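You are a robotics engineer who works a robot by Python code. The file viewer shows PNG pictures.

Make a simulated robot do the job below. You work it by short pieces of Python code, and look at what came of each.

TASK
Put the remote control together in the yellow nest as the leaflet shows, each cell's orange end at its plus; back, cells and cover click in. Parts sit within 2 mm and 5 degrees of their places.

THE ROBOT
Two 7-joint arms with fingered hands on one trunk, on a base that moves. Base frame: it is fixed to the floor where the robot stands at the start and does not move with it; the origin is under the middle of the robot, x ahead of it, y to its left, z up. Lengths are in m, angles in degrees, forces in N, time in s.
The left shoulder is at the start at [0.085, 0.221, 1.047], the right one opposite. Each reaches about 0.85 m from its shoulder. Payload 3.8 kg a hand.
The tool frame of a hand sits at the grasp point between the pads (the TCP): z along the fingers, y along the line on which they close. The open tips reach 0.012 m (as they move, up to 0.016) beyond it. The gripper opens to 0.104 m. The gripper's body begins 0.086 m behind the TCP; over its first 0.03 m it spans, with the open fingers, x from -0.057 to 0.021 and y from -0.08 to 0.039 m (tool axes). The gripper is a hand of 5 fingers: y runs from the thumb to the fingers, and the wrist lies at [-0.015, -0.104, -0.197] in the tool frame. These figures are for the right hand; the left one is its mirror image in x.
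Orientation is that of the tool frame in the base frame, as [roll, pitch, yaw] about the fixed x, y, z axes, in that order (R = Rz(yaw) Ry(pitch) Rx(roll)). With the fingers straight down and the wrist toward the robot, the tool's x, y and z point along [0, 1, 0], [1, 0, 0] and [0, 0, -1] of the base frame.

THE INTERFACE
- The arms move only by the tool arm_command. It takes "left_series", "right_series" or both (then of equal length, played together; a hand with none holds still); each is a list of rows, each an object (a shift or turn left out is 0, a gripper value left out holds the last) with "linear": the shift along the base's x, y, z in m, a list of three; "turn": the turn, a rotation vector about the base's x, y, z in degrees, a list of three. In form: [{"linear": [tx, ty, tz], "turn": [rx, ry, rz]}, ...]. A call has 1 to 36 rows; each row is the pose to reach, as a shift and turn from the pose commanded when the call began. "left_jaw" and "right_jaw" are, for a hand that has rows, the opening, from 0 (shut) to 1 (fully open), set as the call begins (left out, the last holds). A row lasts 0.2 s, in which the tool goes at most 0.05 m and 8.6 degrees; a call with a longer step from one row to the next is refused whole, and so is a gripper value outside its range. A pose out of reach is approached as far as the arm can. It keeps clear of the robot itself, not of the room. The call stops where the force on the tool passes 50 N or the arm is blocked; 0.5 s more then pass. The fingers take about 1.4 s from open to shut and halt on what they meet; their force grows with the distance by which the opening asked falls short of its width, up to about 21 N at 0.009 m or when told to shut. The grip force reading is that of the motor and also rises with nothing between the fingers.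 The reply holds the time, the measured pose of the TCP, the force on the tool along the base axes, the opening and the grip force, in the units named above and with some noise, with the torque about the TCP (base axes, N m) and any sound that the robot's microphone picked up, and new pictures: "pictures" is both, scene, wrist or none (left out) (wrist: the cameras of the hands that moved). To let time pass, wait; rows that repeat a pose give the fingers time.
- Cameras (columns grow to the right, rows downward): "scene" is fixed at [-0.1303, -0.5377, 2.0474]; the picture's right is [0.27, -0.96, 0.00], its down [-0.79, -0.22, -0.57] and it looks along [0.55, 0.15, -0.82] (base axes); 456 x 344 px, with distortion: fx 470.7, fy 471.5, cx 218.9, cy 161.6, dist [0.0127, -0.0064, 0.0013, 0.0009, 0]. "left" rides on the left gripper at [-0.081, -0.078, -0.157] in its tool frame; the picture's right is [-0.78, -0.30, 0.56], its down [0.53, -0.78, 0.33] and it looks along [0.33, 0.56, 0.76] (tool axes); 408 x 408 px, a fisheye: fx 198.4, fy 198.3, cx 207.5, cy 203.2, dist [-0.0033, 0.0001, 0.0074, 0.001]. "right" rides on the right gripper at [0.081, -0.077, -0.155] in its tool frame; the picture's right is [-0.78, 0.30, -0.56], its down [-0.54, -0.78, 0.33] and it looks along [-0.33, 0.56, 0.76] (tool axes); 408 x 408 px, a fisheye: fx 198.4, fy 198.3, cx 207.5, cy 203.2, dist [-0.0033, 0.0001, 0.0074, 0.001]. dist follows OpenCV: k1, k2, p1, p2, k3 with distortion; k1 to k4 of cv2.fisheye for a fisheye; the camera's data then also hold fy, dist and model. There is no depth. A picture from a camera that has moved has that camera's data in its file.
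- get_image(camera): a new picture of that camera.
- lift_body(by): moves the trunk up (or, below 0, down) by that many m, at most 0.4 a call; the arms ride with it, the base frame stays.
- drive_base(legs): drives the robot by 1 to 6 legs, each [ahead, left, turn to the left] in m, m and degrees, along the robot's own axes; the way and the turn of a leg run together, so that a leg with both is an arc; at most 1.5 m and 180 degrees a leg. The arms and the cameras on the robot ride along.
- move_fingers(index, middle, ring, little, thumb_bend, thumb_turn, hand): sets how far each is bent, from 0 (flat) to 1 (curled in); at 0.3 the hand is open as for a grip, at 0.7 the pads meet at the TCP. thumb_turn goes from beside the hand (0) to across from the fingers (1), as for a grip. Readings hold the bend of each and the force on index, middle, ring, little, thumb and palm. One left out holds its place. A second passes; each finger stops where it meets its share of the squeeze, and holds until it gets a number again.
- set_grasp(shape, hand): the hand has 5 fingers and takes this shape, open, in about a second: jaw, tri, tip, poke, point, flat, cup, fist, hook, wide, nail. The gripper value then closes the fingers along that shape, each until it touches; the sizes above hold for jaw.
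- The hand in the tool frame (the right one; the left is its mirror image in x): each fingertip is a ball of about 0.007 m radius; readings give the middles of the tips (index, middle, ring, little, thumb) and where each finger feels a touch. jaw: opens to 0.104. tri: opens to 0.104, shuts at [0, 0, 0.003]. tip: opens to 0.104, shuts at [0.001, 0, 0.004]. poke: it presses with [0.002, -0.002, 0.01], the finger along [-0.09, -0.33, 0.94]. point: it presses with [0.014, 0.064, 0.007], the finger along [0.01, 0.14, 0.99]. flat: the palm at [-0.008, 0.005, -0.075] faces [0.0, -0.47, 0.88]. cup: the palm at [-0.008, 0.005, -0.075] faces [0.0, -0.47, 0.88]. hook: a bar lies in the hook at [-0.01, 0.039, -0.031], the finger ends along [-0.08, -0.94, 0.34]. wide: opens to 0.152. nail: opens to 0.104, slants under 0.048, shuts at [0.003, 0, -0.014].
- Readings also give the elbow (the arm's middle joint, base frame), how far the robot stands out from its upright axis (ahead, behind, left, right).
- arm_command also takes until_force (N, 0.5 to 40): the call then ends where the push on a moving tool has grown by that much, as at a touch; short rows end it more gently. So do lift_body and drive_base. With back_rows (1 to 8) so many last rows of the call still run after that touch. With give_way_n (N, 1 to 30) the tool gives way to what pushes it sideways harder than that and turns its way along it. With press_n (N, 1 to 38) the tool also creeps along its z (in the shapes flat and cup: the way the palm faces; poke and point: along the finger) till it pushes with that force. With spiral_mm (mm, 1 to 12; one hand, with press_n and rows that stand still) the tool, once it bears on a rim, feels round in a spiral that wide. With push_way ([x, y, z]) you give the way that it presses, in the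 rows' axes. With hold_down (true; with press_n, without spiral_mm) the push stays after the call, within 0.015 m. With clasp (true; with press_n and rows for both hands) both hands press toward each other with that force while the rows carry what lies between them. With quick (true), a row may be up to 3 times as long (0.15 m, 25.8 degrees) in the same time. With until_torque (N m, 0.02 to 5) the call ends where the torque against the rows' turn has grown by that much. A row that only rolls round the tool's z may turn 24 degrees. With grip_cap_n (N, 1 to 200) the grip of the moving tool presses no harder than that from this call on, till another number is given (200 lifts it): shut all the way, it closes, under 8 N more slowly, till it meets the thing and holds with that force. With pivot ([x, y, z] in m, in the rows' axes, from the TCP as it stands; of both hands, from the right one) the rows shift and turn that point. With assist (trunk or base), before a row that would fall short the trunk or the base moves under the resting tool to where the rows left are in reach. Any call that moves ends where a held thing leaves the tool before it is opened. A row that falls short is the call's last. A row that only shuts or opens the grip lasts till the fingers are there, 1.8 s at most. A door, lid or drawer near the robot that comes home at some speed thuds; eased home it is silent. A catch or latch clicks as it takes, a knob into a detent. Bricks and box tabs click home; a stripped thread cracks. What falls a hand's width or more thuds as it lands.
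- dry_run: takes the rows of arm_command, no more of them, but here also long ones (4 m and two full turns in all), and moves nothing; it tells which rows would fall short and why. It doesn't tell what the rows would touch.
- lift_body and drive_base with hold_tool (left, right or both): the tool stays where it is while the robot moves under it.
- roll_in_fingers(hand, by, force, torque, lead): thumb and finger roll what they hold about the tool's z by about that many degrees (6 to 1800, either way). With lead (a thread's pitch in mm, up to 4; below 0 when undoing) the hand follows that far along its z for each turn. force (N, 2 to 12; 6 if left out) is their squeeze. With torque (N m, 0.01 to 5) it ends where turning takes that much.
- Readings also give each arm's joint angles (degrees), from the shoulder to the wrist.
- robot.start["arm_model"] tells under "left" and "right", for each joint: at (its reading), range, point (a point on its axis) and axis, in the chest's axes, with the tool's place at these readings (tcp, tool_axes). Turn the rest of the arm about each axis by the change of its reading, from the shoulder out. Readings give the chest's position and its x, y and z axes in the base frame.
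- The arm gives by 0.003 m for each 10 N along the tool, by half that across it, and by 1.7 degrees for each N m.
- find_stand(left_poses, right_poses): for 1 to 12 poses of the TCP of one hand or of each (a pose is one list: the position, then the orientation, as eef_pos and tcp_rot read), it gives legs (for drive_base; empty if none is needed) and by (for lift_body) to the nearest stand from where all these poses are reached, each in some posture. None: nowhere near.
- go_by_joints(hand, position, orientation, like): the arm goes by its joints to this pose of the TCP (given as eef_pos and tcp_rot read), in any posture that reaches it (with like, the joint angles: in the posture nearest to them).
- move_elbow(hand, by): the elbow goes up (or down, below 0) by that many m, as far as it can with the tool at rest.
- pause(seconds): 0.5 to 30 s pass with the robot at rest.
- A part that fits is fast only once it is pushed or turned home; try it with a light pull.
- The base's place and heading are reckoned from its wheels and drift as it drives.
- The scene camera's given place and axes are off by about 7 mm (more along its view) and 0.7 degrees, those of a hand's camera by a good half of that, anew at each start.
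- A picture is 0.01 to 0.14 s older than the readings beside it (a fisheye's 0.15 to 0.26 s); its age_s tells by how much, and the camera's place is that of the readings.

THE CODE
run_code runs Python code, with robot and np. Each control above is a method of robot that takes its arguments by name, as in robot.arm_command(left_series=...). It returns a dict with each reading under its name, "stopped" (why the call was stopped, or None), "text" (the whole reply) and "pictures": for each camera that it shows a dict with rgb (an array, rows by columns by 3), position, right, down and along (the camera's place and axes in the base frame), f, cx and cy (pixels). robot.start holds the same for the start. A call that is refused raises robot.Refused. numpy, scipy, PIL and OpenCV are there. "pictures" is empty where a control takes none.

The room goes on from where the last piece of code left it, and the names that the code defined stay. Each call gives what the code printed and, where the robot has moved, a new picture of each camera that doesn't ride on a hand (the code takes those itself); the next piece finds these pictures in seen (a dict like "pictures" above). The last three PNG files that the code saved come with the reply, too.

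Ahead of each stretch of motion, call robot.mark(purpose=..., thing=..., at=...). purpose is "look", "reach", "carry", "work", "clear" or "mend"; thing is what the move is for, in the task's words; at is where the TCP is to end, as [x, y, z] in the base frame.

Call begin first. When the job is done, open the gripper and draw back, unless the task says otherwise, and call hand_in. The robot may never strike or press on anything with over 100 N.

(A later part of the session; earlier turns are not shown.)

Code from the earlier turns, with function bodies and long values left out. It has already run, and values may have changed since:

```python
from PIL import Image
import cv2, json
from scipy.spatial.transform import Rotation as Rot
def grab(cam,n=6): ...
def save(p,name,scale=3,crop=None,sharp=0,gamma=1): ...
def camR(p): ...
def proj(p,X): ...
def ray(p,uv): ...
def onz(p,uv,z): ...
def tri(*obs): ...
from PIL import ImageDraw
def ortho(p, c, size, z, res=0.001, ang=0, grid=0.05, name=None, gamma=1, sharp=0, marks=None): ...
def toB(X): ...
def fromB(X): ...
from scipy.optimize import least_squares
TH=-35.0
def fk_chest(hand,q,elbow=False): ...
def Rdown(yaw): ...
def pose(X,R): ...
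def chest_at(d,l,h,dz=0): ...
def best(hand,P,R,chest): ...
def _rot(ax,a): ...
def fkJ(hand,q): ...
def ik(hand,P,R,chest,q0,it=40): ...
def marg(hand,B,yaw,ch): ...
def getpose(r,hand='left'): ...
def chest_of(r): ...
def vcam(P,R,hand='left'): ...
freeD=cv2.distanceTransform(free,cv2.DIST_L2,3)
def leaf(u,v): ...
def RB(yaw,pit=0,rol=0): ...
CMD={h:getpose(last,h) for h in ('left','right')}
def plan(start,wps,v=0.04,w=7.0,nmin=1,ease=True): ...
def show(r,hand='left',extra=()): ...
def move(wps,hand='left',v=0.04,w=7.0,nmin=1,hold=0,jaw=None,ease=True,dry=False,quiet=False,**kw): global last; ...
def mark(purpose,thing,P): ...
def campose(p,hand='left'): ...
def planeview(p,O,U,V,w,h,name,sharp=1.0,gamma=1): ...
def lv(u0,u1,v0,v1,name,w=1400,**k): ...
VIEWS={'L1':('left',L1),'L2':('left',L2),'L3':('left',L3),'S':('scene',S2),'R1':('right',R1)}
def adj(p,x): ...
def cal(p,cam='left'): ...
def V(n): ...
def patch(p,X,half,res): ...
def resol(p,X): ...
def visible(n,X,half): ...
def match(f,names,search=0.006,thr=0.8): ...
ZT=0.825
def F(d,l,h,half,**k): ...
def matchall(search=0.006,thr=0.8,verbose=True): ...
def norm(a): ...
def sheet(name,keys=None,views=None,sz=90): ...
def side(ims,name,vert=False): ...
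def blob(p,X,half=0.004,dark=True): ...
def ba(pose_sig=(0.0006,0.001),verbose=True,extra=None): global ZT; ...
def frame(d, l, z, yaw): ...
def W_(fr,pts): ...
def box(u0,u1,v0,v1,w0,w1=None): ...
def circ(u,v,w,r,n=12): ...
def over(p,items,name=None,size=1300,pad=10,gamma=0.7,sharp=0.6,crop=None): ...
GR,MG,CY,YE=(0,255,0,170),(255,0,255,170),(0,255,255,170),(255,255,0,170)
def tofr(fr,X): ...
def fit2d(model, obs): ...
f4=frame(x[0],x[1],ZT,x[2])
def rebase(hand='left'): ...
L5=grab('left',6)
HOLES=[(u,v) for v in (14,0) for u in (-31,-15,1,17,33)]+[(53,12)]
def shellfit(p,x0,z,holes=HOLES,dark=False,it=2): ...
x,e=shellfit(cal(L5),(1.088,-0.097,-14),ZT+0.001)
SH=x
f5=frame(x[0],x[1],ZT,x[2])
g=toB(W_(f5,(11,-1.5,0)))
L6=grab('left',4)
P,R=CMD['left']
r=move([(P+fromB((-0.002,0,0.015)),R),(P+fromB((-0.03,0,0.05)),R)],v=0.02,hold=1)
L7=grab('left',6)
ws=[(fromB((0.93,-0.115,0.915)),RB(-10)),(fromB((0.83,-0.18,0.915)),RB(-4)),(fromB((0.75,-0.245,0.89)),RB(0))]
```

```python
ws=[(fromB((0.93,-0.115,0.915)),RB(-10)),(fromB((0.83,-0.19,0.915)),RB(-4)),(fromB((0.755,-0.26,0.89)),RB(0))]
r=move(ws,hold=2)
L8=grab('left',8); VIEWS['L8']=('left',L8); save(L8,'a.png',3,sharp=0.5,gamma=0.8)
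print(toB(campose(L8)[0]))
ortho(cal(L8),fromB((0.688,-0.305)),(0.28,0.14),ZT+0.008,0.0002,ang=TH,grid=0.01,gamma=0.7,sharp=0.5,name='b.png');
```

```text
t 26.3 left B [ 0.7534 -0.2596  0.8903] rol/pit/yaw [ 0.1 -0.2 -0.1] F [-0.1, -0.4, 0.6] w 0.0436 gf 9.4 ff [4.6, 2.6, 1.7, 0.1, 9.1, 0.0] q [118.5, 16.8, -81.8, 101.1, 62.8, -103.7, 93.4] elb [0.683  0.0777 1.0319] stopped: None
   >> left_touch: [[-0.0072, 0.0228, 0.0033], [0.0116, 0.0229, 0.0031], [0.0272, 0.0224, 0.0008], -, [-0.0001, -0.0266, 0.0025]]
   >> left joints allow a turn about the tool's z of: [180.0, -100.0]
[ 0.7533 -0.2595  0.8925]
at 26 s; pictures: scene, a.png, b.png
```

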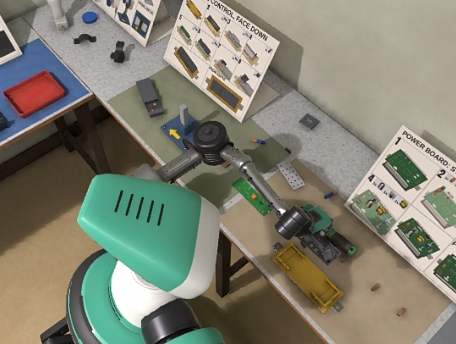

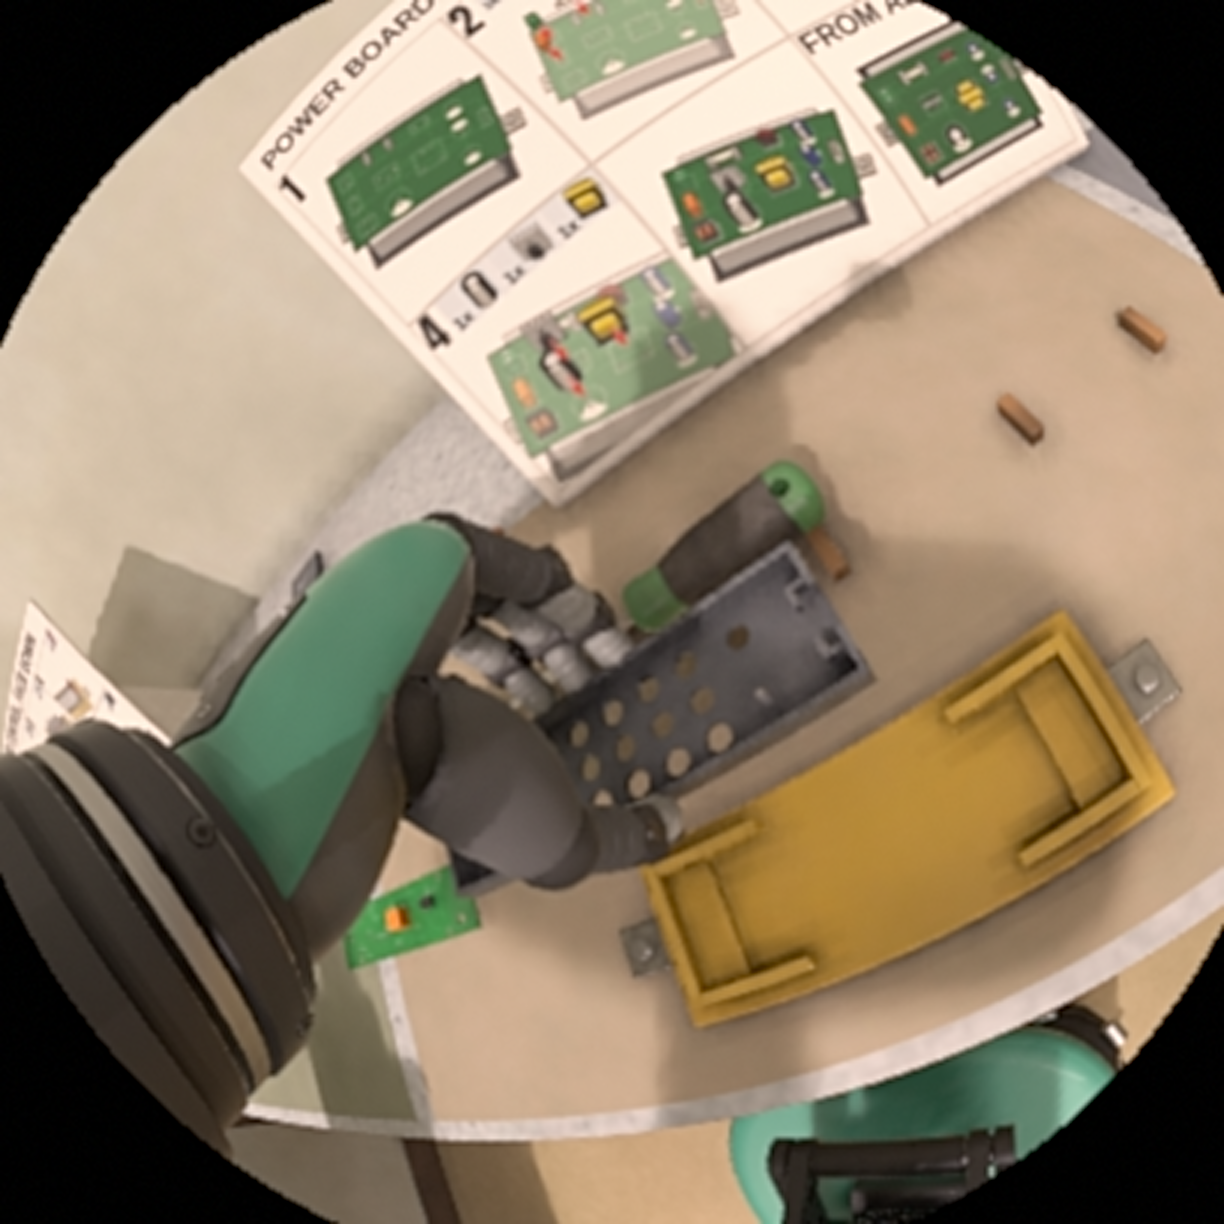

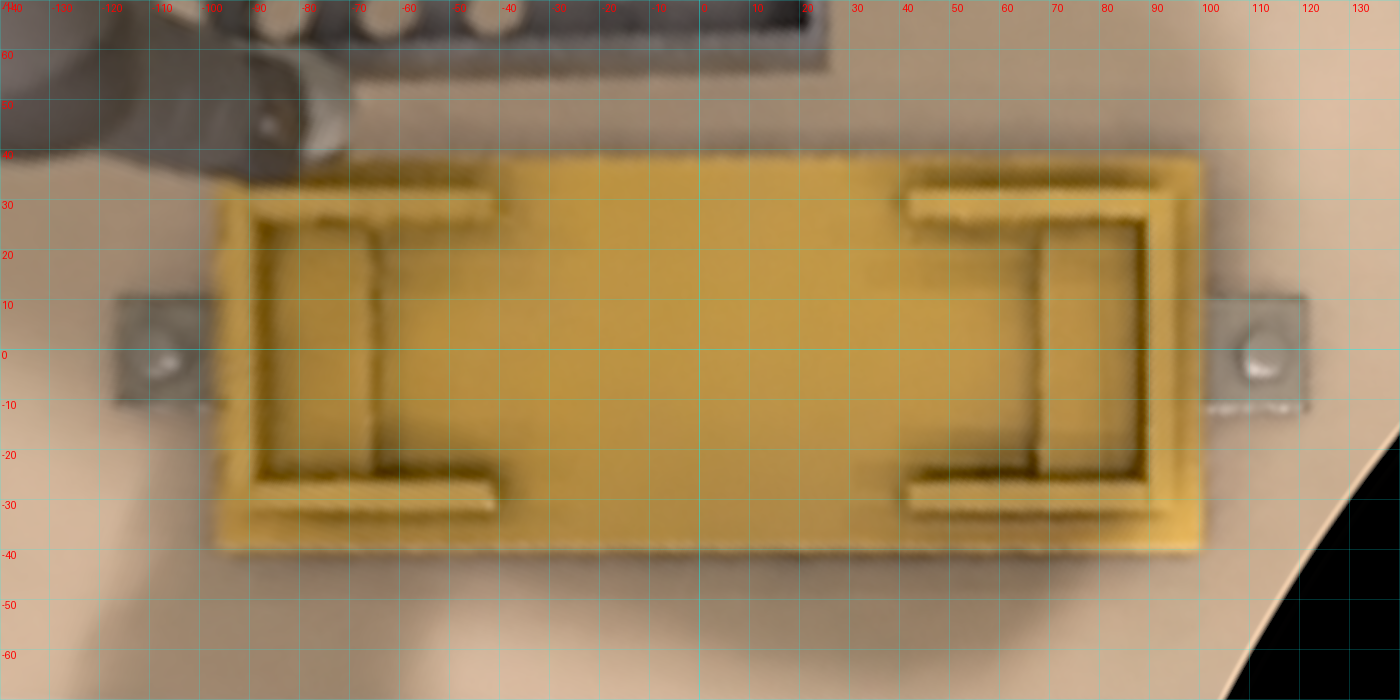

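```python
def fortho(p,fr,ur,vr,w=0,res=0.15,grid=10,gamma=0.7,sharp=0.5,lines=None,label=''):
    us=np.arange(ur[0],ur[1],res); vs=np.arange(vr[1],vr[0],-res); U,Vv=np.meshgrid(us,vs)
    uv=proj(p,W_(fr,np.stack([U,Vv,np.full(U.shape,w)],-1))).astype('float32')
    im=cv2.remap(p['rgb'].astype('float32'),uv[...,0],uv[...,1],cv2.INTER_CUBIC)
    im=im+sharp*(im-cv2.GaussianBlur(im,(0,0),1.0/res))
    I=Image.fromarray((255*(im.clip(0,255)/255)**gamma).astype('uint8')); D=ImageDraw.Draw(I,'RGBA')
    px=lambda u,v:((u-ur[0])/res,(vr[1]-v)/res)
    if grid:
        for u in np.arange(np.ceil(ur[0]/grid)*grid,ur[1],grid): x=px(u,0)[0]; D.line([(x,0),(x,I.height)],fill=(0,255,255,45)); D.text((x+1,1),'%g'%u,fill=(255,0,0))
        for v in np.arange(np.ceil(vr[0]/grid)*grid,vr[1],grid): y=px(0,v)[1]; D.line([(0,y),(I.width,y)],fill=(0,255,255,45)); D.text((1,y),'%g'%v,fill=(255,0,0))
    for a,b in (lines or []): D.line([px(*a[:2]),px(*b[:2])],fill=(0,255,0,150))
    D.text((30,I.height-12),label,fill=(255,0,255))
    return I
def profile(p,fr,a,b,n_dir,rng=5,step=0.1,n=25):
    # mean rgb profile across the edge a-b, along n_dir (mm)
    t=np.arange(-rng,rng+1e-9,step); Q=np.linspace(a,b,n)[:,None,:]+t[None,:,None]*np.array(n_dir,float)
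    uv=proj(p,W_(fr,Q)).astype('float32'); return t,cv2.remap(p['rgb'].astype('float32'),uv[...,0],uv[...,1],cv2.INTER_CUBIC).mean(0)
def edge(p,fr,a,b,n_dir,rng=3,sign=0,wt=(1/3,1/3,1/3)):
    t,c=profile(p,fr,a,b,n_dir,rng+1); g=c@np.array(wt); d=np.gradient(cv2.GaussianBlur(g[:,None],(0,0),3).ravel(),t)
    s=np.abs(d) if sign==0 else sign*d; s=s*(np.abs(t)<=rng); i=s.argmax(); return round(t[i],2),round(float(d[i]),1)
x3,e=shellfit(V('L3'),(1.0255,-0.0915,-16.2),ZT+0.001); f3=frame(x3[0],x3[1],ZT,x3[2]); print(x3)
x6,e=shellfit(cal(L6),SH,ZT+0.001,[h for h in HOLES if h[0]>-31]); f6=frame(x6[0],x6[1],ZT,x6[2]); print(x6,SH)
for nm,p,fr in (('L3',V('L3'),f3),('L4',V('L4'),f4),('L5',cal(L5),f5),('L6',cal(L6),f6)):
    print(nm,'cam',tofr(fr,p['position']).round(),'near bottom',edge(p,fr,(35,-25,0),(75,-25,0),(0,-1,0),4,1),'far top@10',edge(p,fr,(35,25,10),(75,25,10),(0,1,0),5,1),
      'right@0',edge(p,fr,(85,-22,0),(85,-12,0),(1,0,0),7,1),'left@0',edge(p,fr,(-85,-15,0),(-85,15,0),(-1,0,0),5,1))
side([fortho(V('L3'),f3,(-95,95),(-32,36),10,0.14,5),fortho(cal(L6),f6,(-95,95),(-32,36),10,0.14,5)],'a.png',True)
```

```text
[  1.0254  -0.0917 -16.0095]
[  1.0888  -0.0962 -13.9769] [  1.0883  -0.0966 -14.421 ]
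L3 cam [ -67. -156.  259.] near bottom (np.float64(-0.0), 19.4) far top@10 (np.float64(0.1), 15.4) right@0 (np.float64(4.8), 22.7) left@0 (np.float64(1.2), 15.7)
L4 cam [  93. -129.  204.] near bottom (np.float64(-0.0), 20.6) far top@10 (np.float64(0.8), 15.4) right@0 (np.float64(-1.0), 23.3) left@0 (np.float64(-4.6), 0.7)
L5 cam [ 85. -88. 188.] near bottom (np.float64(-0.3), 25.4) far top@10 (np.float64(5.0), 14.7) right@0 (np.float64(-1.1), 22.1) left@0 (np.float64(-4.0), 0.4)
L6 cam [ 91. -79. 168.] near bottom (np.float64(0.3), 25.6) far top@10 (np.float64(5.0), 18.0) right@0 (np.float64(-1.2), 29.8) left@0 (np.float64(-6.0), -0.0)
at 26 s; pictures: a.png
```

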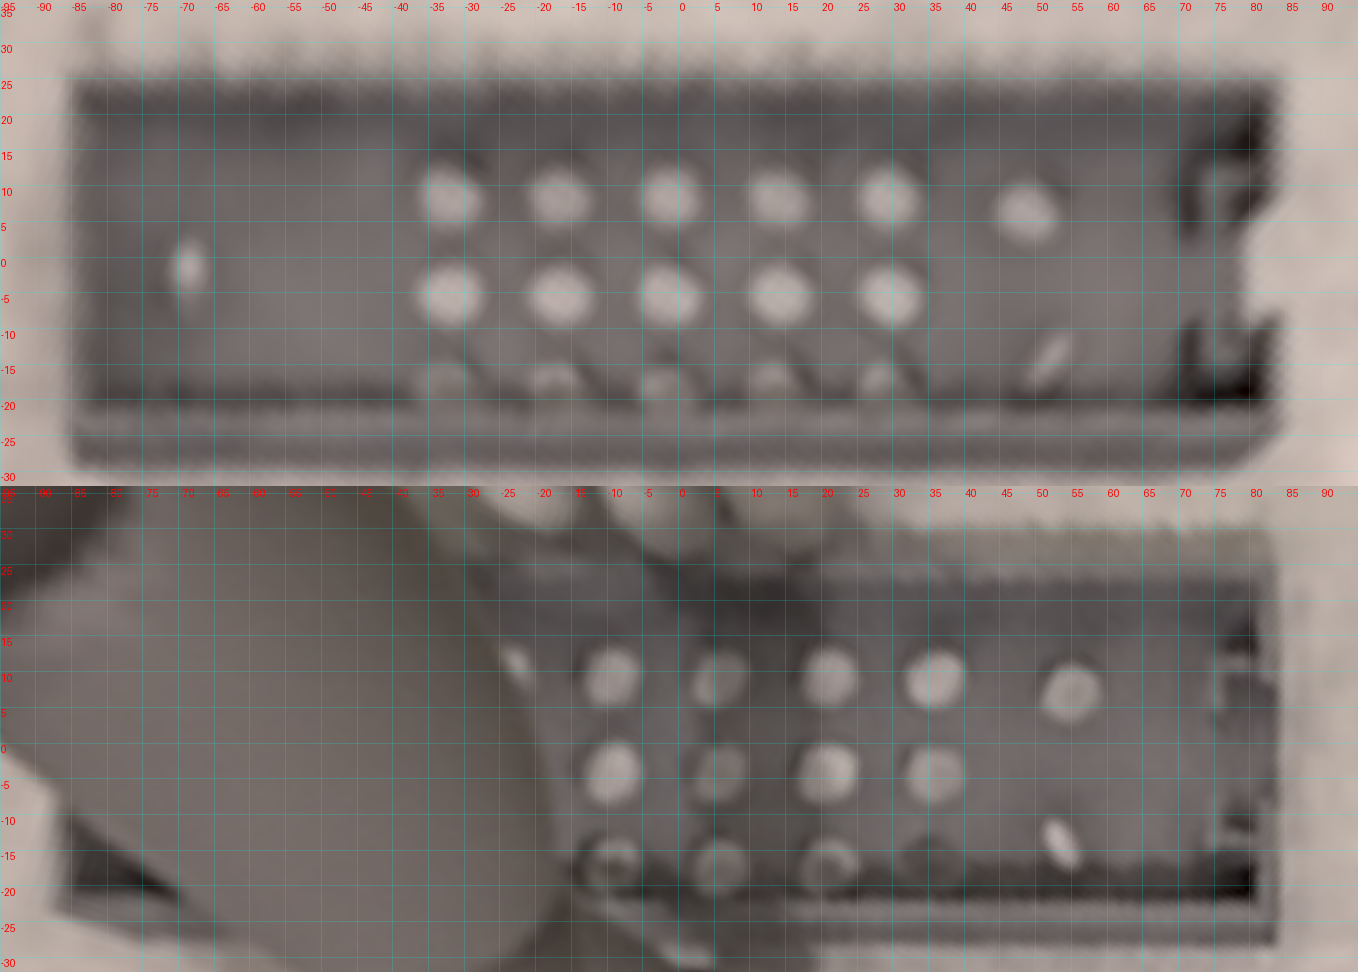

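```python
UO=1.15
HOLES=[(u+UO,v) for v in (14,0) for u in (-31,-15,1,17,33)]+[(53+UO,12)]
def handframe(p,hand='left'): return campose(p,hand)   # p: raw picture
def compose(a,b): return a[0]+a[1]@b[0],a[1]@b[1]
def inv(a): return -a[1].T@a[0],a[1].T
def bench(fr):
    e=Rot.from_matrix(Rot.from_euler('z',-TH+90,degrees=True).as_matrix()@fr[1]).as_euler('xyz',True); return np.round(toB(fr[0]),4),'tilt about u,v; yaw',np.round(e,2)
def pert(fr,x): return fr[0]+fr[1]@(np.array(x[:3])/1000),fr[1]@Rot.from_rotvec(np.radians(x[3:6])).as_matrix()
H8=handframe(L8)
f6c=(W_(f6,(-UO,0,0)),f6[1]); Hg=(fromB((1.0858,-0.1051,0.8330)),RB(-14.2))
G0=compose(inv(Hg),f6c); print(G0[0]*1000)
G0=(np.array([G0[0][0],-0.0018,G0[0][2]]),G0[1])
fs=compose(H8,G0); print(bench(fs))
side([fortho(cal(L8),fs,(-95,95),(-32,32),1,0.14,5,lines=box(-85,85,-25,25,0)+sum([circ(u,v,0,4.3) for u,v in HOLES],[])),fortho(cal(L8),fs,(-95,95),(-32,32),10,0.14,5,lines=box(-85,85,-25,25,0))],'a.png',True)
fn=frame(0.688,-0.3065,ZT,0)
side([fortho(V('L8'),fn,(-105,105),(-45,45),18,0.15,5),fortho(V('L1'),fn,(-105,105),(-45,45),18,0.15,5)],'b.png',True)
print(tofr(fn,V('L8')['position']),tofr(fn,V('L1')['position']))
```

```text
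[10.5176  0.6757 11.3955]
(array([ 0.7515, -0.2489,  0.8811]), 'tilt about u,v; yaw', array([-0.19,  0.18,  0.13]))
[ 33.41   -12.0932 227.9443] [  26.3199 -106.7913  391.4195]
at 26 s; pictures: a.png, b.png
```

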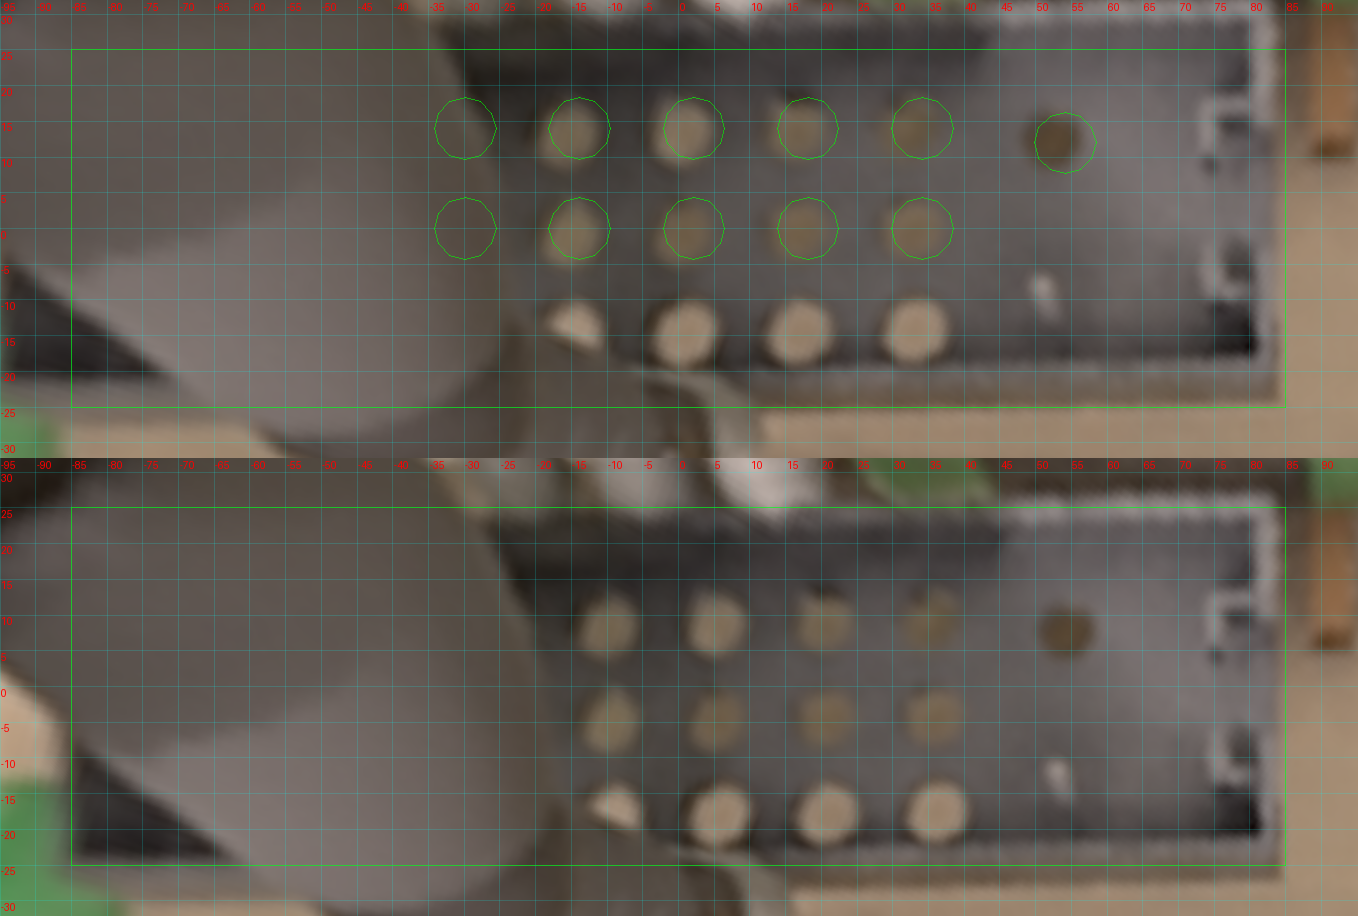

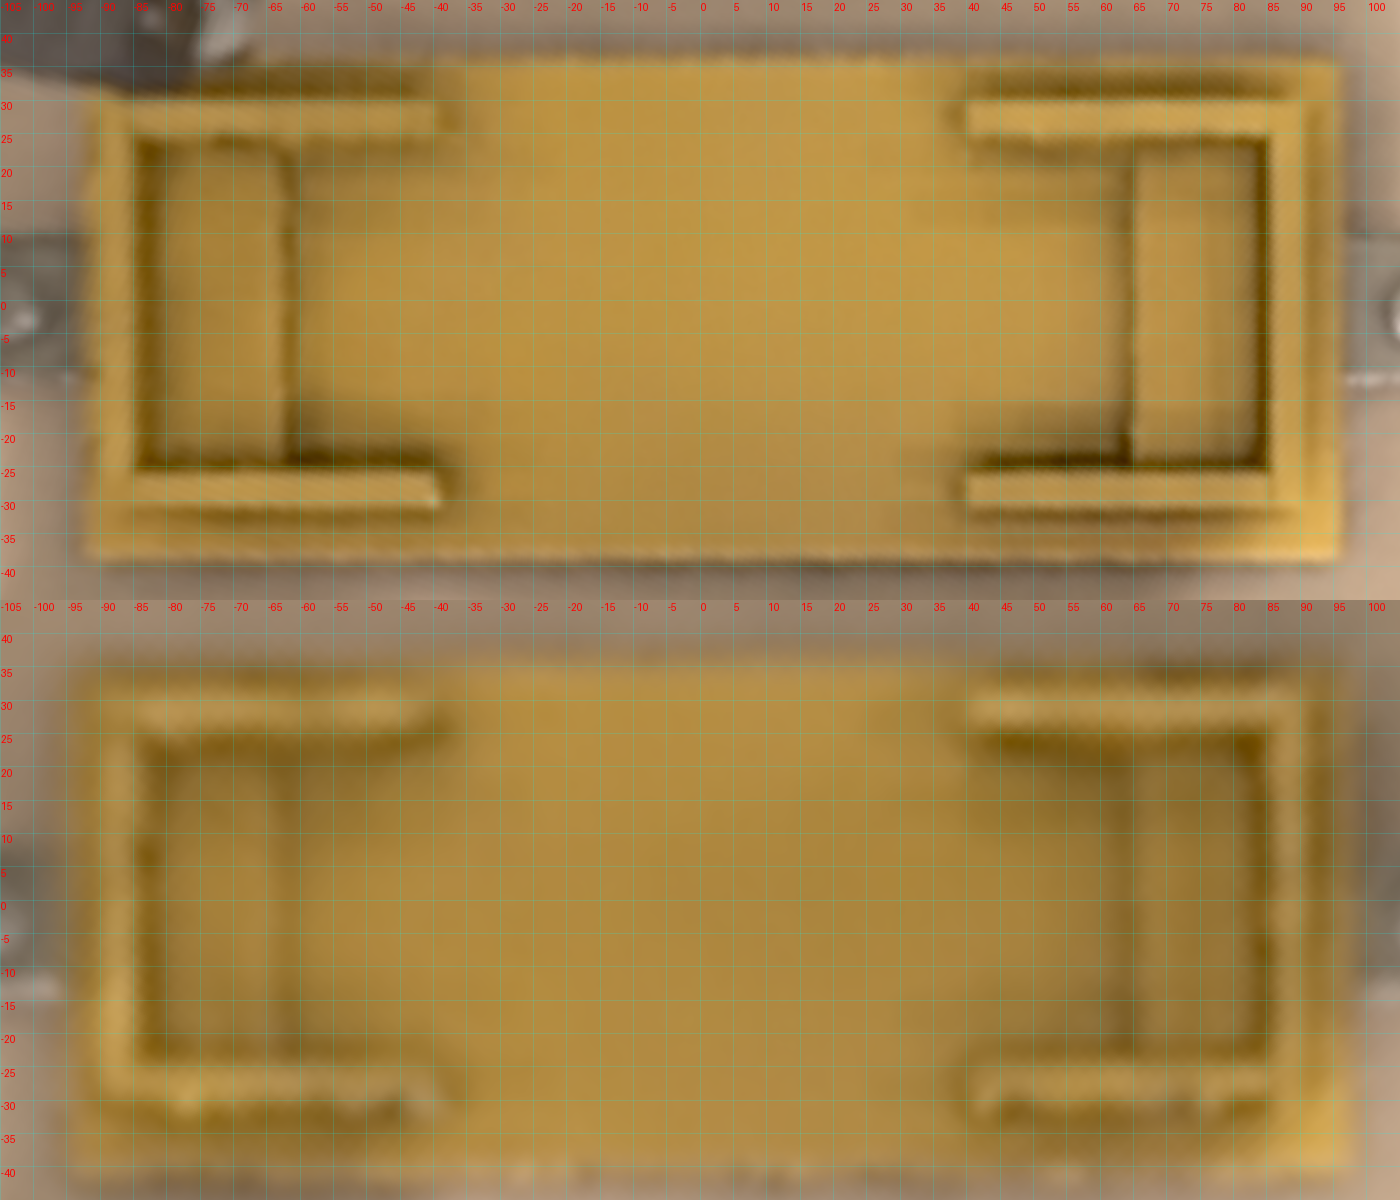

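```python
def efit(p,fr,edges,dofs=(0,1,5),rng=2.0,it=3,verbose=True,prior=None):
    # edges: (a,b,normal,sign[,wt]); measured offsets -> rigid fit (pixel space)
    for k in range(it):
        ob=[]
        for E in edges:
            a,b,n,sg=E[:4]; t,s=edge(p,fr,a,b,n,rng,sg,*E[4:]); m=(np.array(a,float)+b)/2; n=np.array(n,float)
            uv=proj(p,W_(fr,m+t*n)); d=proj(p,W_(fr,m+(np.array(b,float)-a)*0.01))-proj(p,W_(fr,m)); d/=np.linalg.norm(d)
            nn=np.array([-d[1],d[0]]); sc=(proj(p,W_(fr,m+n))-proj(p,W_(fr,m)))@nn
            ob.append((m,uv,nn/sc,s))
        def f(x):
            y=np.zeros(6); y[list(dofs)]=x; g=pert(fr,y)
            return np.r_[[(uv-proj(p,W_(g,m)))@nn for m,uv,nn,s in ob],1e-3*x if prior is None else 0.2*x/np.array(prior)]
        s=least_squares(f,np.zeros(len(dofs)),loss='soft_l1',f_scale=0.3); y=np.zeros(6); y[list(dofs)]=s.x; fr=pert(fr,y)
    if verbose: print('res',np.round(s.fun[:len(ob)],2).tolist(),'str',[o[3] for o in ob])
    return fr
def nest_edges(w,hu=85.4,hv=25.4):
    E=[]
    for s in (-1,1):
        for t in (-1,1):
            E+=[((s*45,t*hv,w),(s*60,t*hv,w),(0,t,0),1),((s*66,t*hv,w),(s*80,t*hv,w),(0,t,0),1),((s*45,t*(hv+5),w),(s*72,t*(hv+5),w),(0,t,0),-1)]
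            E+=[((s*hu,t*3,w),(s*hu,t*20,w),(s,0,0),1),((s*40,t*(hv+1),w),(s*40,t*(hv+4),w),(s,0,0),1)]
    return E
for n in ('L8','L1'):
    g=efit(V(n),fn,nest_edges(17.5),dofs=(0,1,2,5)); print(n,bench(g),tofr(fn,g[0]))
fn8=efit(V('L8'),fn,nest_edges(17.5)); print(bench(fn8))
SE=[((15,-25,0),(45,-25,0),(0,-1,0),1),((50,-25,0),(80,-25,0),(0,-1,0),1),((-80,-25,0),(-66,-25,0),(0,-1,0),1),((72,25,10),(82,25,10),(0,1,0),-1),((48,25,10),(70,25,10),(0,1,0),-1),((85,-22,5),(85,-12,5),(1,0,0),1),((-85,-22,10),(-85,-10,10),(-1,0,0),1)]
fs8=efit(cal(L8),pert(fs,(-1.1,-0.5,0,0,0,0.9)),SE); print(bench(fs8)); G8=compose(inv(H8),fs8); print(G8[0]*1000)
```

```text
res [-0.21, -0.02, 0.18, 0.02, -0.38, -0.18, 0.03, 0.22, 0.01, 0.1, -0.17, 0.04, 0.34, -0.01, -0.02, -0.23, 0.06, 0.17, 0.0, -0.09] str [29.9, 28.3, -21.9, 19.4, 21.1, 10.8, 16.7, -20.5, 18.7, 8.4, 34.6, 34.3, -27.2, 39.3, 16.9, 18.3, 27.8, -30.8, 35.3, 16.4]
L8 (array([ 0.6875, -0.3067,  0.8218]), 'tilt about u,v; yaw', array([0.  , 0.  , 0.02])) [ 0.2366 -0.4888  0.1729]
res [-0.2, -0.2, 0.3, -0.15, 0.26, -0.22, -0.12, 0.38, -0.35, 1.86, -0.1, 0.0, 0.6, 0.09, 0.4, 0.08, -0.22, 0.28, -0.11, -0.09] str [7.4, 10.6, -9.4, 15.3, 4.7, 10.0, 11.1, -8.0, 9.8, 4.1, 9.5, 9.6, -9.0, 13.1, 5.7, 14.3, 13.4, -11.5, 14.1, 6.3]
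L1 (array([ 0.6886, -0.3071,  0.8225]), 'tilt about u,v; yaw', array([0.  , 0.  , 0.16])) [0.622  0.5877 0.8652]
res [-0.18, 0.02, 0.22, 0.1, -0.3, -0.22, 0.08, 0.28, 0.1, 0.1, -0.18, 0.12, 0.32, -0.0, -0.0, -0.22, 0.08, 0.28, 0.1, -0.0] str [29.9, 28.4, -21.9, 19.3, 21.1, 10.8, 16.6, -20.6, 18.7, 8.4, 34.6, 34.2, -27.2, 39.2, 16.9, 18.2, 27.8, -30.7, 35.3, 16.3]
(array([ 0.6875, -0.3067,  0.8216]), 'tilt about u,v; yaw', array([0.  , 0.  , 0.01]))
res [0.49, 0.71, -0.07, 0.28, 0.49, -0.15, -0.15] str [21.5, 19.0, 12.0, -26.7, -25.6, 14.7, 10.7]
(array([ 0.751 , -0.2479,  0.8811]), 'tilt about u,v; yaw', array([-0.19,  0.19,  1.64]))
[11.5901 -2.2564 11.3951]
at 26 s; pictures: none, as the robot has not moved
```

```python
fs8=pert(fs8,(0,0,0,0,0,-0.3)); G8=compose(inv(H8),fs8)
NEST=frame(0.6875,-0.3067,ZT,0)
def tool_for(part_fr,G): return compose(part_fr,inv(G))
def lift(fr,dz): return fr[0]+np.array([0,0,dz]),fr[1]
rebase()
tg=tool_for(lift(NEST,0.021),G8); print(toB(tg[0]))
r=move([(tg[0]+fromB((0.012,0.008,0.02)),tg[1]),tg],v=0.025,hold=3)
L9=grab('left',8); VIEWS['L9']=('left',L9); H9=handframe(L9)
fs9=compose(H9,G8); print(bench(fs9))
over(cal(L9),[(fs9,box(-85,85,-25,25,0,10),GR),(NEST,box(-85.4,85.4,-25.4,25.4,17.7)+box(-90.4,90.4,-30.4,30.4,17.7),MG)],'a.png',size=1500);
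fortho(cal(L9),NEST,(-105,105),(-45,45),17.7,0.15,5).save('b.png')
```

```text
[ 0.6895 -0.3183  0.854 ]
t 28.2 left B [ 0.6899 -0.3185  0.8535] rol/pit/yaw [-0.2  0.1 -1.1] F [-0.1, 0.8, 0.4] w 0.0435 gf 9.0 ff [4.9, 2.5, 1.5, 0.0, 9.0, 0.1] q [121.4, 4.5, -89.7, 98.9, 65.8, -100.6, 105.5] elb [0.6691 0.018  1.0469] stopped: None
   >> left_touch: [[-0.0049, 0.0233, 0.0041], [0.011, 0.0228, 0.0039], [0.0271, 0.0231, 0.001], -, [0.0, -0.0274, 0.0024]]
   >> left joints allow a turn about the tool's z of: [190.0, -80.0]
(array([ 0.6879, -0.3092,  0.843 ]), 'tilt about u,v; yaw', array([ 0.12, -0.16,  0.21]))
at 28 s; pictures: scene, a.png, b.png
```

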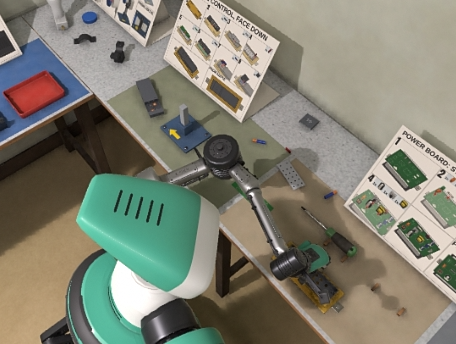

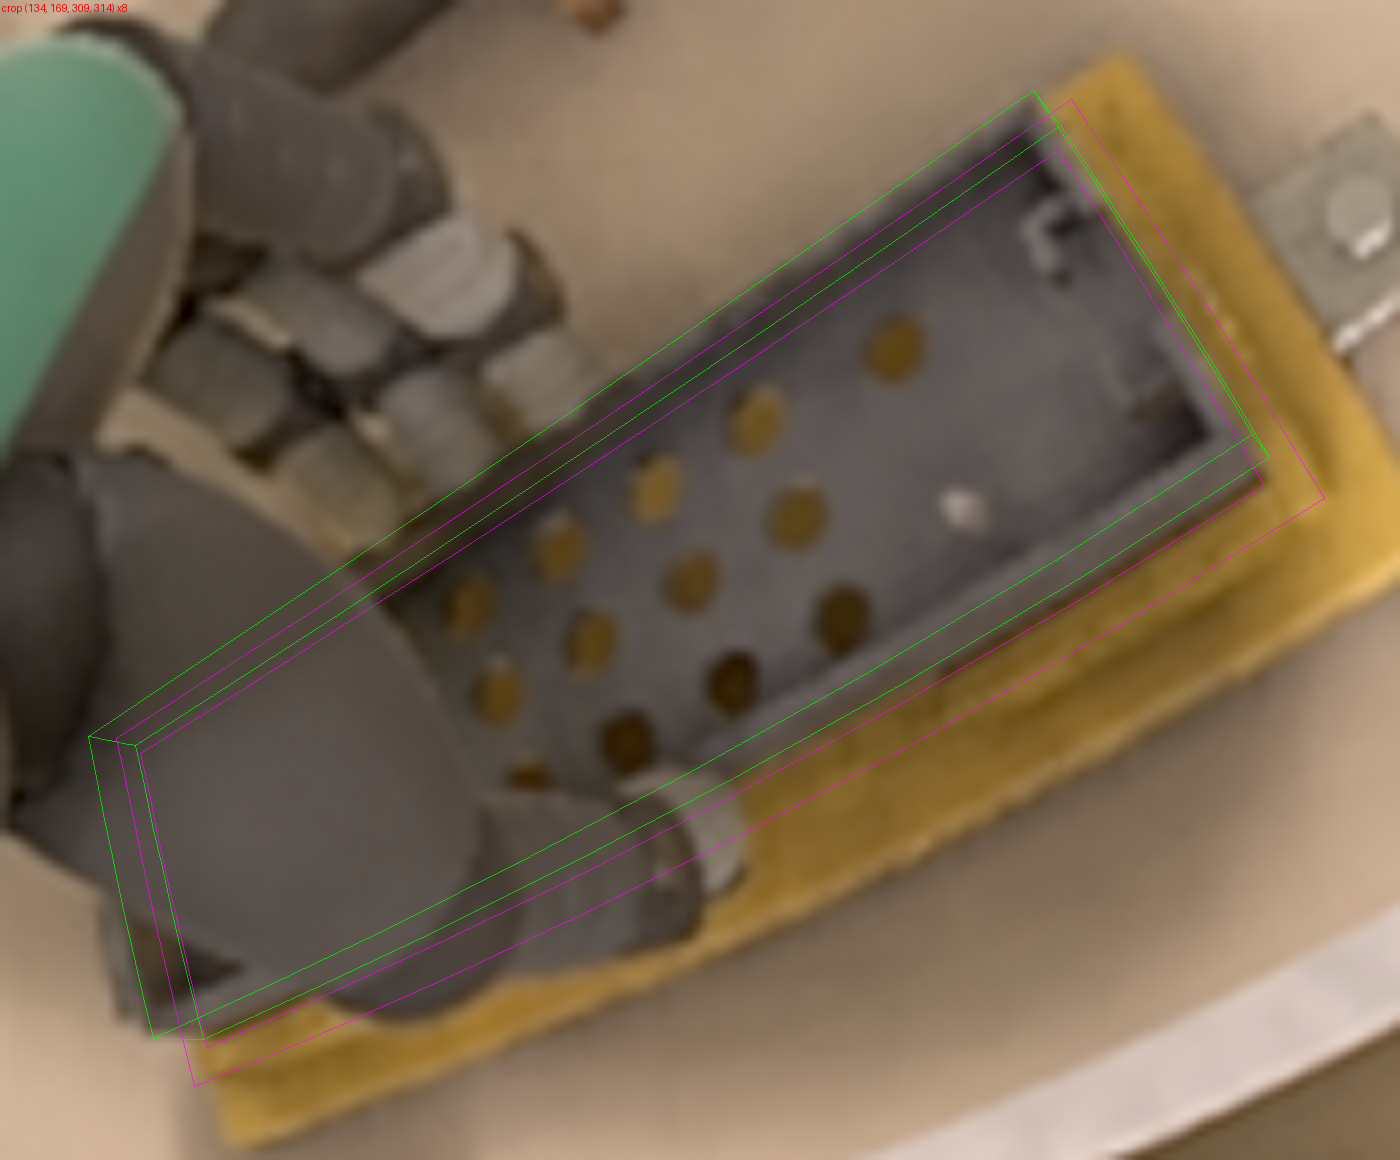

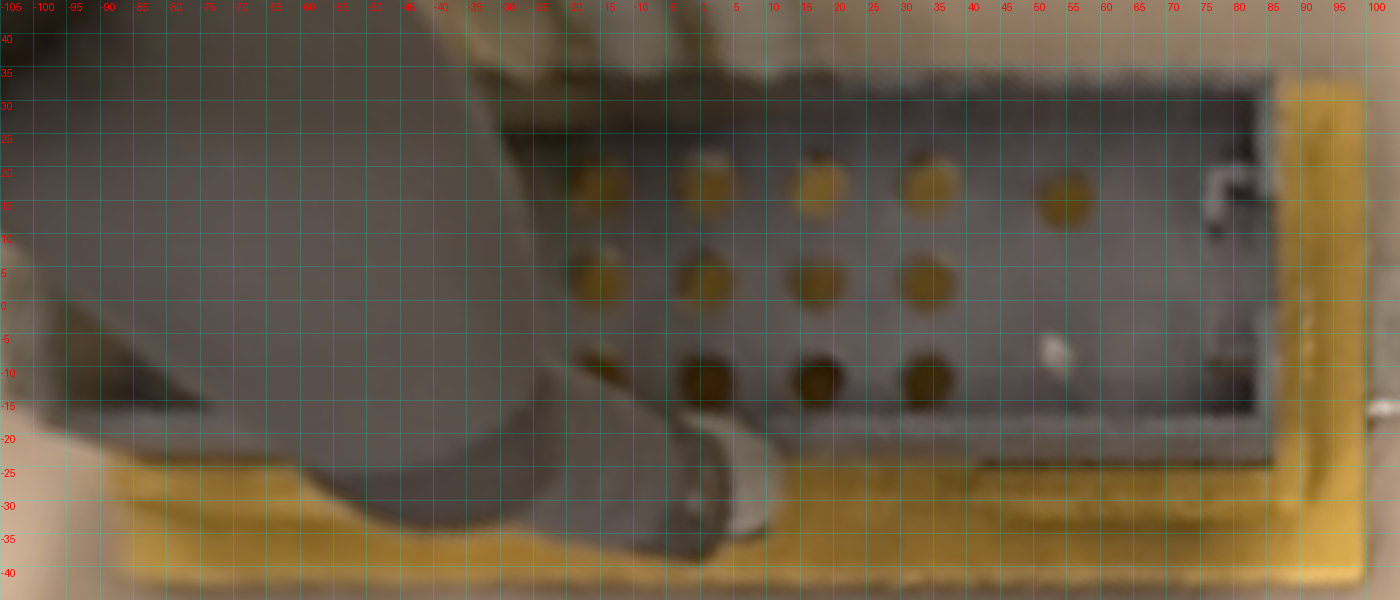

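```python
YB=(0.5,0.5,-1.0)
def plate_edges(w=8): return [((-80,-39,w),(-40,-39,w),(0,-1,0),-1,YB),((-30,-39,w),(20,-39,w),(0,-1,0),-1,YB),((30,-39,w),(85,-39,w),(0,-1,0),-1,YB),((98,-35,w),(98,-16,w),(1,0,0),-1,YB),((98,15,w),(98,35,w),(1,0,0),-1,YB),((98,-9,w),(98,9,w),(1,0,0),-1,YB)]
for n in ('L8','L9'):
    p=cal(VIEWS[n][1]); print(n,tofr(NEST,p['position']).round())
    print(' plate',[edge(p,NEST,*E[:3],3,*E[3:]) for E in plate_edges()])
    w=17.7
    print(' wall near outer',edge(p,NEST,(45,-30.4,w),(75,-30.4,w),(0,-1,0),2.5,-1),edge(p,NEST,(-85,-30.4,w),(-68,-30.4,w),(0,-1,0),2.5,-1),'near inner',edge(p,NEST,(45,-25.4,w),(80,-25.4,w),(0,-1,0),2.5,1,YB),edge(p,NEST,(-80,-25.4,w),(-65,-25.4,w),(0,-1,0),2.5,1,YB),'end',edge(p,NEST,(40,-26.5,w),(40,-29.5,w),(1,0,0),2.5,1),'rt outer',edge(p,NEST,(90.4,-20,w),(90.4,20,w),(1,0,0),2.5,-1))
p=cal(L9)
print('shell',[edge(p,fs9,*E[:3],2.5,*E[3:]) for E in [((15,-25,0),(38,-25,0),(0,-1,0),1,YB),((45,-25,0),(80,-25,0),(0,-1,0),1,YB),((-80,-25,0),(-66,-25,0),(0,-1,0),1,YB),((85,-22,5),(85,-12,5),(1,0,0),1,YB),((85,12,5),(85,22,5),(1,0,0),1,YB),((25,25,10),(80,25,10),(0,1,0),1)]])
def holes_in(p,fr,holes,wt,w=1,half=5.8):
    out=[]
    for u,v in holes:
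        a,uv=patch(p,W_(fr,(u,v,w)),half/1000,0.0002); g=a@np.array(wt); ww=np.clip(g-(g.min()+0.5*(g.max()-g.min())),0,None)
        n,lab=cv2.connectedComponents((ww>0).astype('uint8')); ww=(lab==lab[np.unravel_index(g.argmax(),g.shape)])*np.minimum(ww,0.5*ww.max())
        c=(uv*ww[...,None]).sum((0,1))/ww.sum(); r_=ray(p,c)@fr[1]; o=tofr(fr,p['position']); out.append((o+r_*(w-o[2])/r_[2])[:2]-(u,v))
    return np.array(out)
hs=[(u+UO,v) for v in (14,0,-14) for u in (-15,1,17,33)][:8]+[(u+UO,-14) for u in (1,17,33)]+[(53+UO,12)]
e=holes_in(p,fs9,hs,YB); print(e.round(1).T,e.mean(0))
```

```text
L8 [ 33. -12. 228.]
 plate [(np.float64(0.7), -13.8), (np.float64(0.7), -16.2), (np.float64(0.8), -15.3), (np.float64(1.0), -20.0), (np.float64(1.0), -15.1), (np.float64(1.0), -17.0)]
 wall near outer (np.float64(0.2), -27.6) (np.float64(0.0), -19.8) near inner (np.float64(0.0), 14.0) (np.float64(0.1), 11.0) end (np.float64(0.0), 17.0) rt outer (np.float64(0.0), -14.3)
L9 [ 92. -77. 190.]
 plate [(np.float64(1.2), -13.1), (np.float64(1.4), -13.6), (np.float64(1.5), -14.0), (np.float64(2.2), -24.2), (np.float64(2.2), -16.0), (np.float64(2.3), -17.6)]
 wall near outer (np.float64(2.2), -8.9) (np.float64(-0.4), -3.8) near inner (np.float64(-0.3), 13.2) (np.float64(-0.8), 13.3) end (np.float64(1.4), 3.4) rt outer (np.float64(1.3), -4.3)
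shell [(np.float64(0.8), 10.4), (np.float64(1.9), 13.7), (np.float64(0.9), 13.5), (np.float64(-0.6), 18.8), (np.float64(-0.2), 20.9), (np.float64(-0.3), 11.1)]
[[-1.  -0.7 -0.8 -0.4 -0.6 -0.9 -0.7 -0.8 -1.4 -1.8 -1.1 -0.6]
 [-0.5 -0.4 -0.5 -0.3  0.  -0.4 -0.2 -0.3 -1.6 -1.2 -0.4 -0.6]] [-0.909  -0.5379]
at 28 s; pictures: none, as the robot has not moved
```

```python
def shift(du=0,dv=0,dw=0,dyaw=0,hand='left',pivot=None,base=None):
    P,R=base or CMD[hand]; Rz=Rot.from_euler('z',dyaw,degrees=True).as_matrix(); c=P if pivot is None else pivot
    return c+Rz@(P-c)+fromB((dv/1000,-du/1000,dw/1000)),Rz@R
print(rebase())
r=move([shift(-0.6,0.3,-2,-0.25,pivot=fs9[0]),shift(-0.6,0.3,-14,-0.25,pivot=fs9[0])],v=0.002,ease=False,until_force=2.5)
L10=grab('left',6); H10=handframe(L10); fs10=compose(H10,G8); print(bench(fs10))
over(cal(L10),[(fs10,box(-85,85,-25,25,0,10),GR),(NEST,box(-90.4,90.4,-30.4,30.4,17.7),MG)],'a.png',size=1500);
```

```text
[ 0.6899 -0.3208  0.8544]
t 29.8 left B [ 0.6915 -0.32    0.8468] rol/pit/yaw [-0.1  0.1 -1.5] F [0.6, -0.9, 1.2] w 0.0435 gf 8.8 ff [4.7, 2.9, 1.5, 0.0, 9.4, 0.1] q [120.8, 4.8, -90.2, 99.3, 65.1, -99.9, 105.3] elb [0.672  0.0153 1.0436] stopped: stopped in row 5 (left hand): the force on the tool changed by as much as was asked; the commanded pose now lies on the row's line, as far along as the tool got
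   >> left_touch: [[-0.0047, 0.0235, 0.0045], [0.0117, 0.023, 0.0042], [0.0274, 0.0228, 0.0006], -, [-0.0006, -0.0266, 0.0028]]
   >> left joints allow a turn about the tool's z of: [190.0, -80.0]
   >> stopped in row 5 (left hand): the force on the tool changed by as much as was asked; the commanded pose now lies on the row's line, as far along as the tool got
(array([ 0.6892, -0.3077,  0.8372]), 'tilt about u,v; yaw', array([ 0.31, -0.1 , -0.2 ]))
at 30 s; pictures: scene, a.png
```

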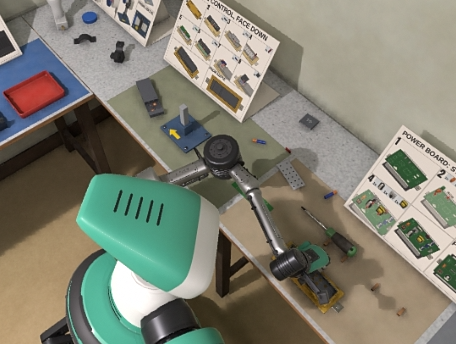

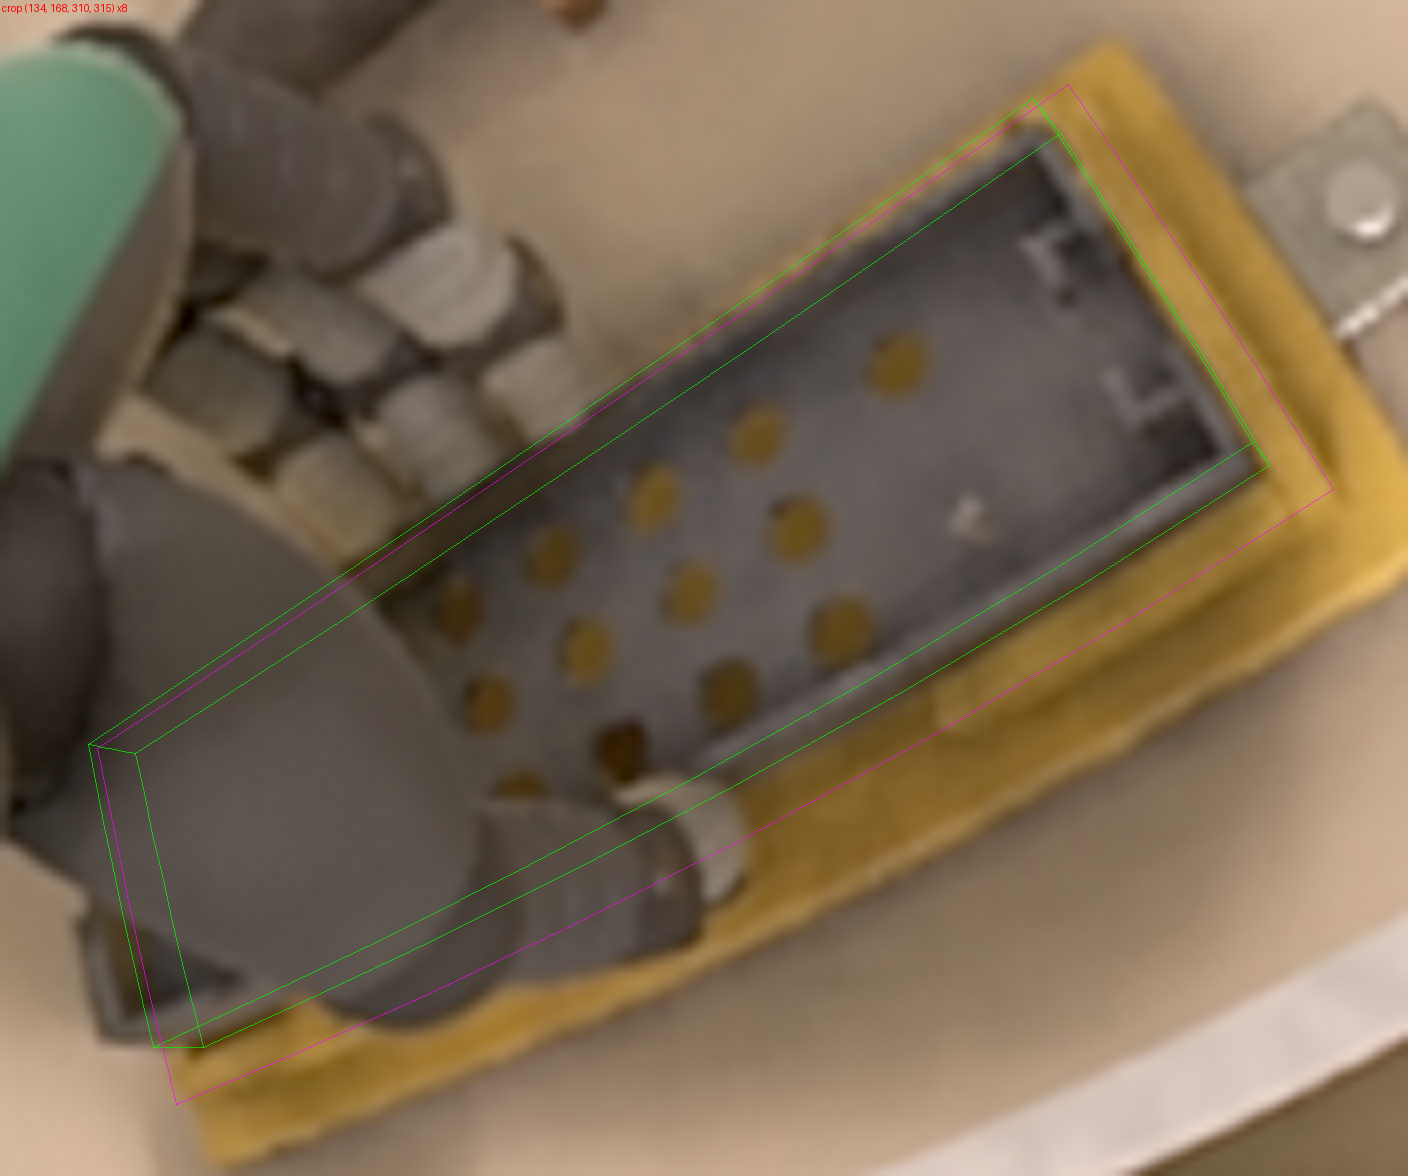

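```python
p=cal(L10); print(tofr(NEST,p['position']).round(1))
print(' plate',[edge(p,NEST,*E[:3],3,*E[3:]) for E in plate_edges()])
a=fortho(p,NEST,(-110,-45),(-48,0),17.7,0.09,5,gamma=0.6); b=fortho(p,NEST,(35,105),(-48,0),17.7,0.09,5,gamma=0.6)
side([a,b],'a.png')
a=fortho(cal(L9),NEST,(-110,-45),(-48,0),17.7,0.09,5,gamma=0.6); b=fortho(p,NEST,(35,105),(-4,44),17.7,0.09,5,gamma=0.6)
side([a,b],'b.png')
Rr=grab('right',6); Ss=grab('scene',8)
a=fortho(cal(Ss,'scene'),NEST,(-120,120),(-50,50),17.7,0.2,10,gamma=0.6); b=fortho(cal(Rr,'right'),NEST,(-120,120),(-50,50),17.7,0.2,10,gamma=0.6); side([a,b],'c.png',True)
print(tofr(NEST,Rr['position']))
```

```text
[ 90.1 -77.3 183.7]
 plate [(np.float64(1.2), -14.0), (np.float64(1.5), -14.5), (np.float64(1.4), -14.8), (np.float64(1.6), -26.3), (np.float64(1.6), -17.3), (np.float64(1.7), -20.6)]
[ 178.23   -290.5719  432.1955]
at 30 s; pictures: a.png, b.png, c.png
```

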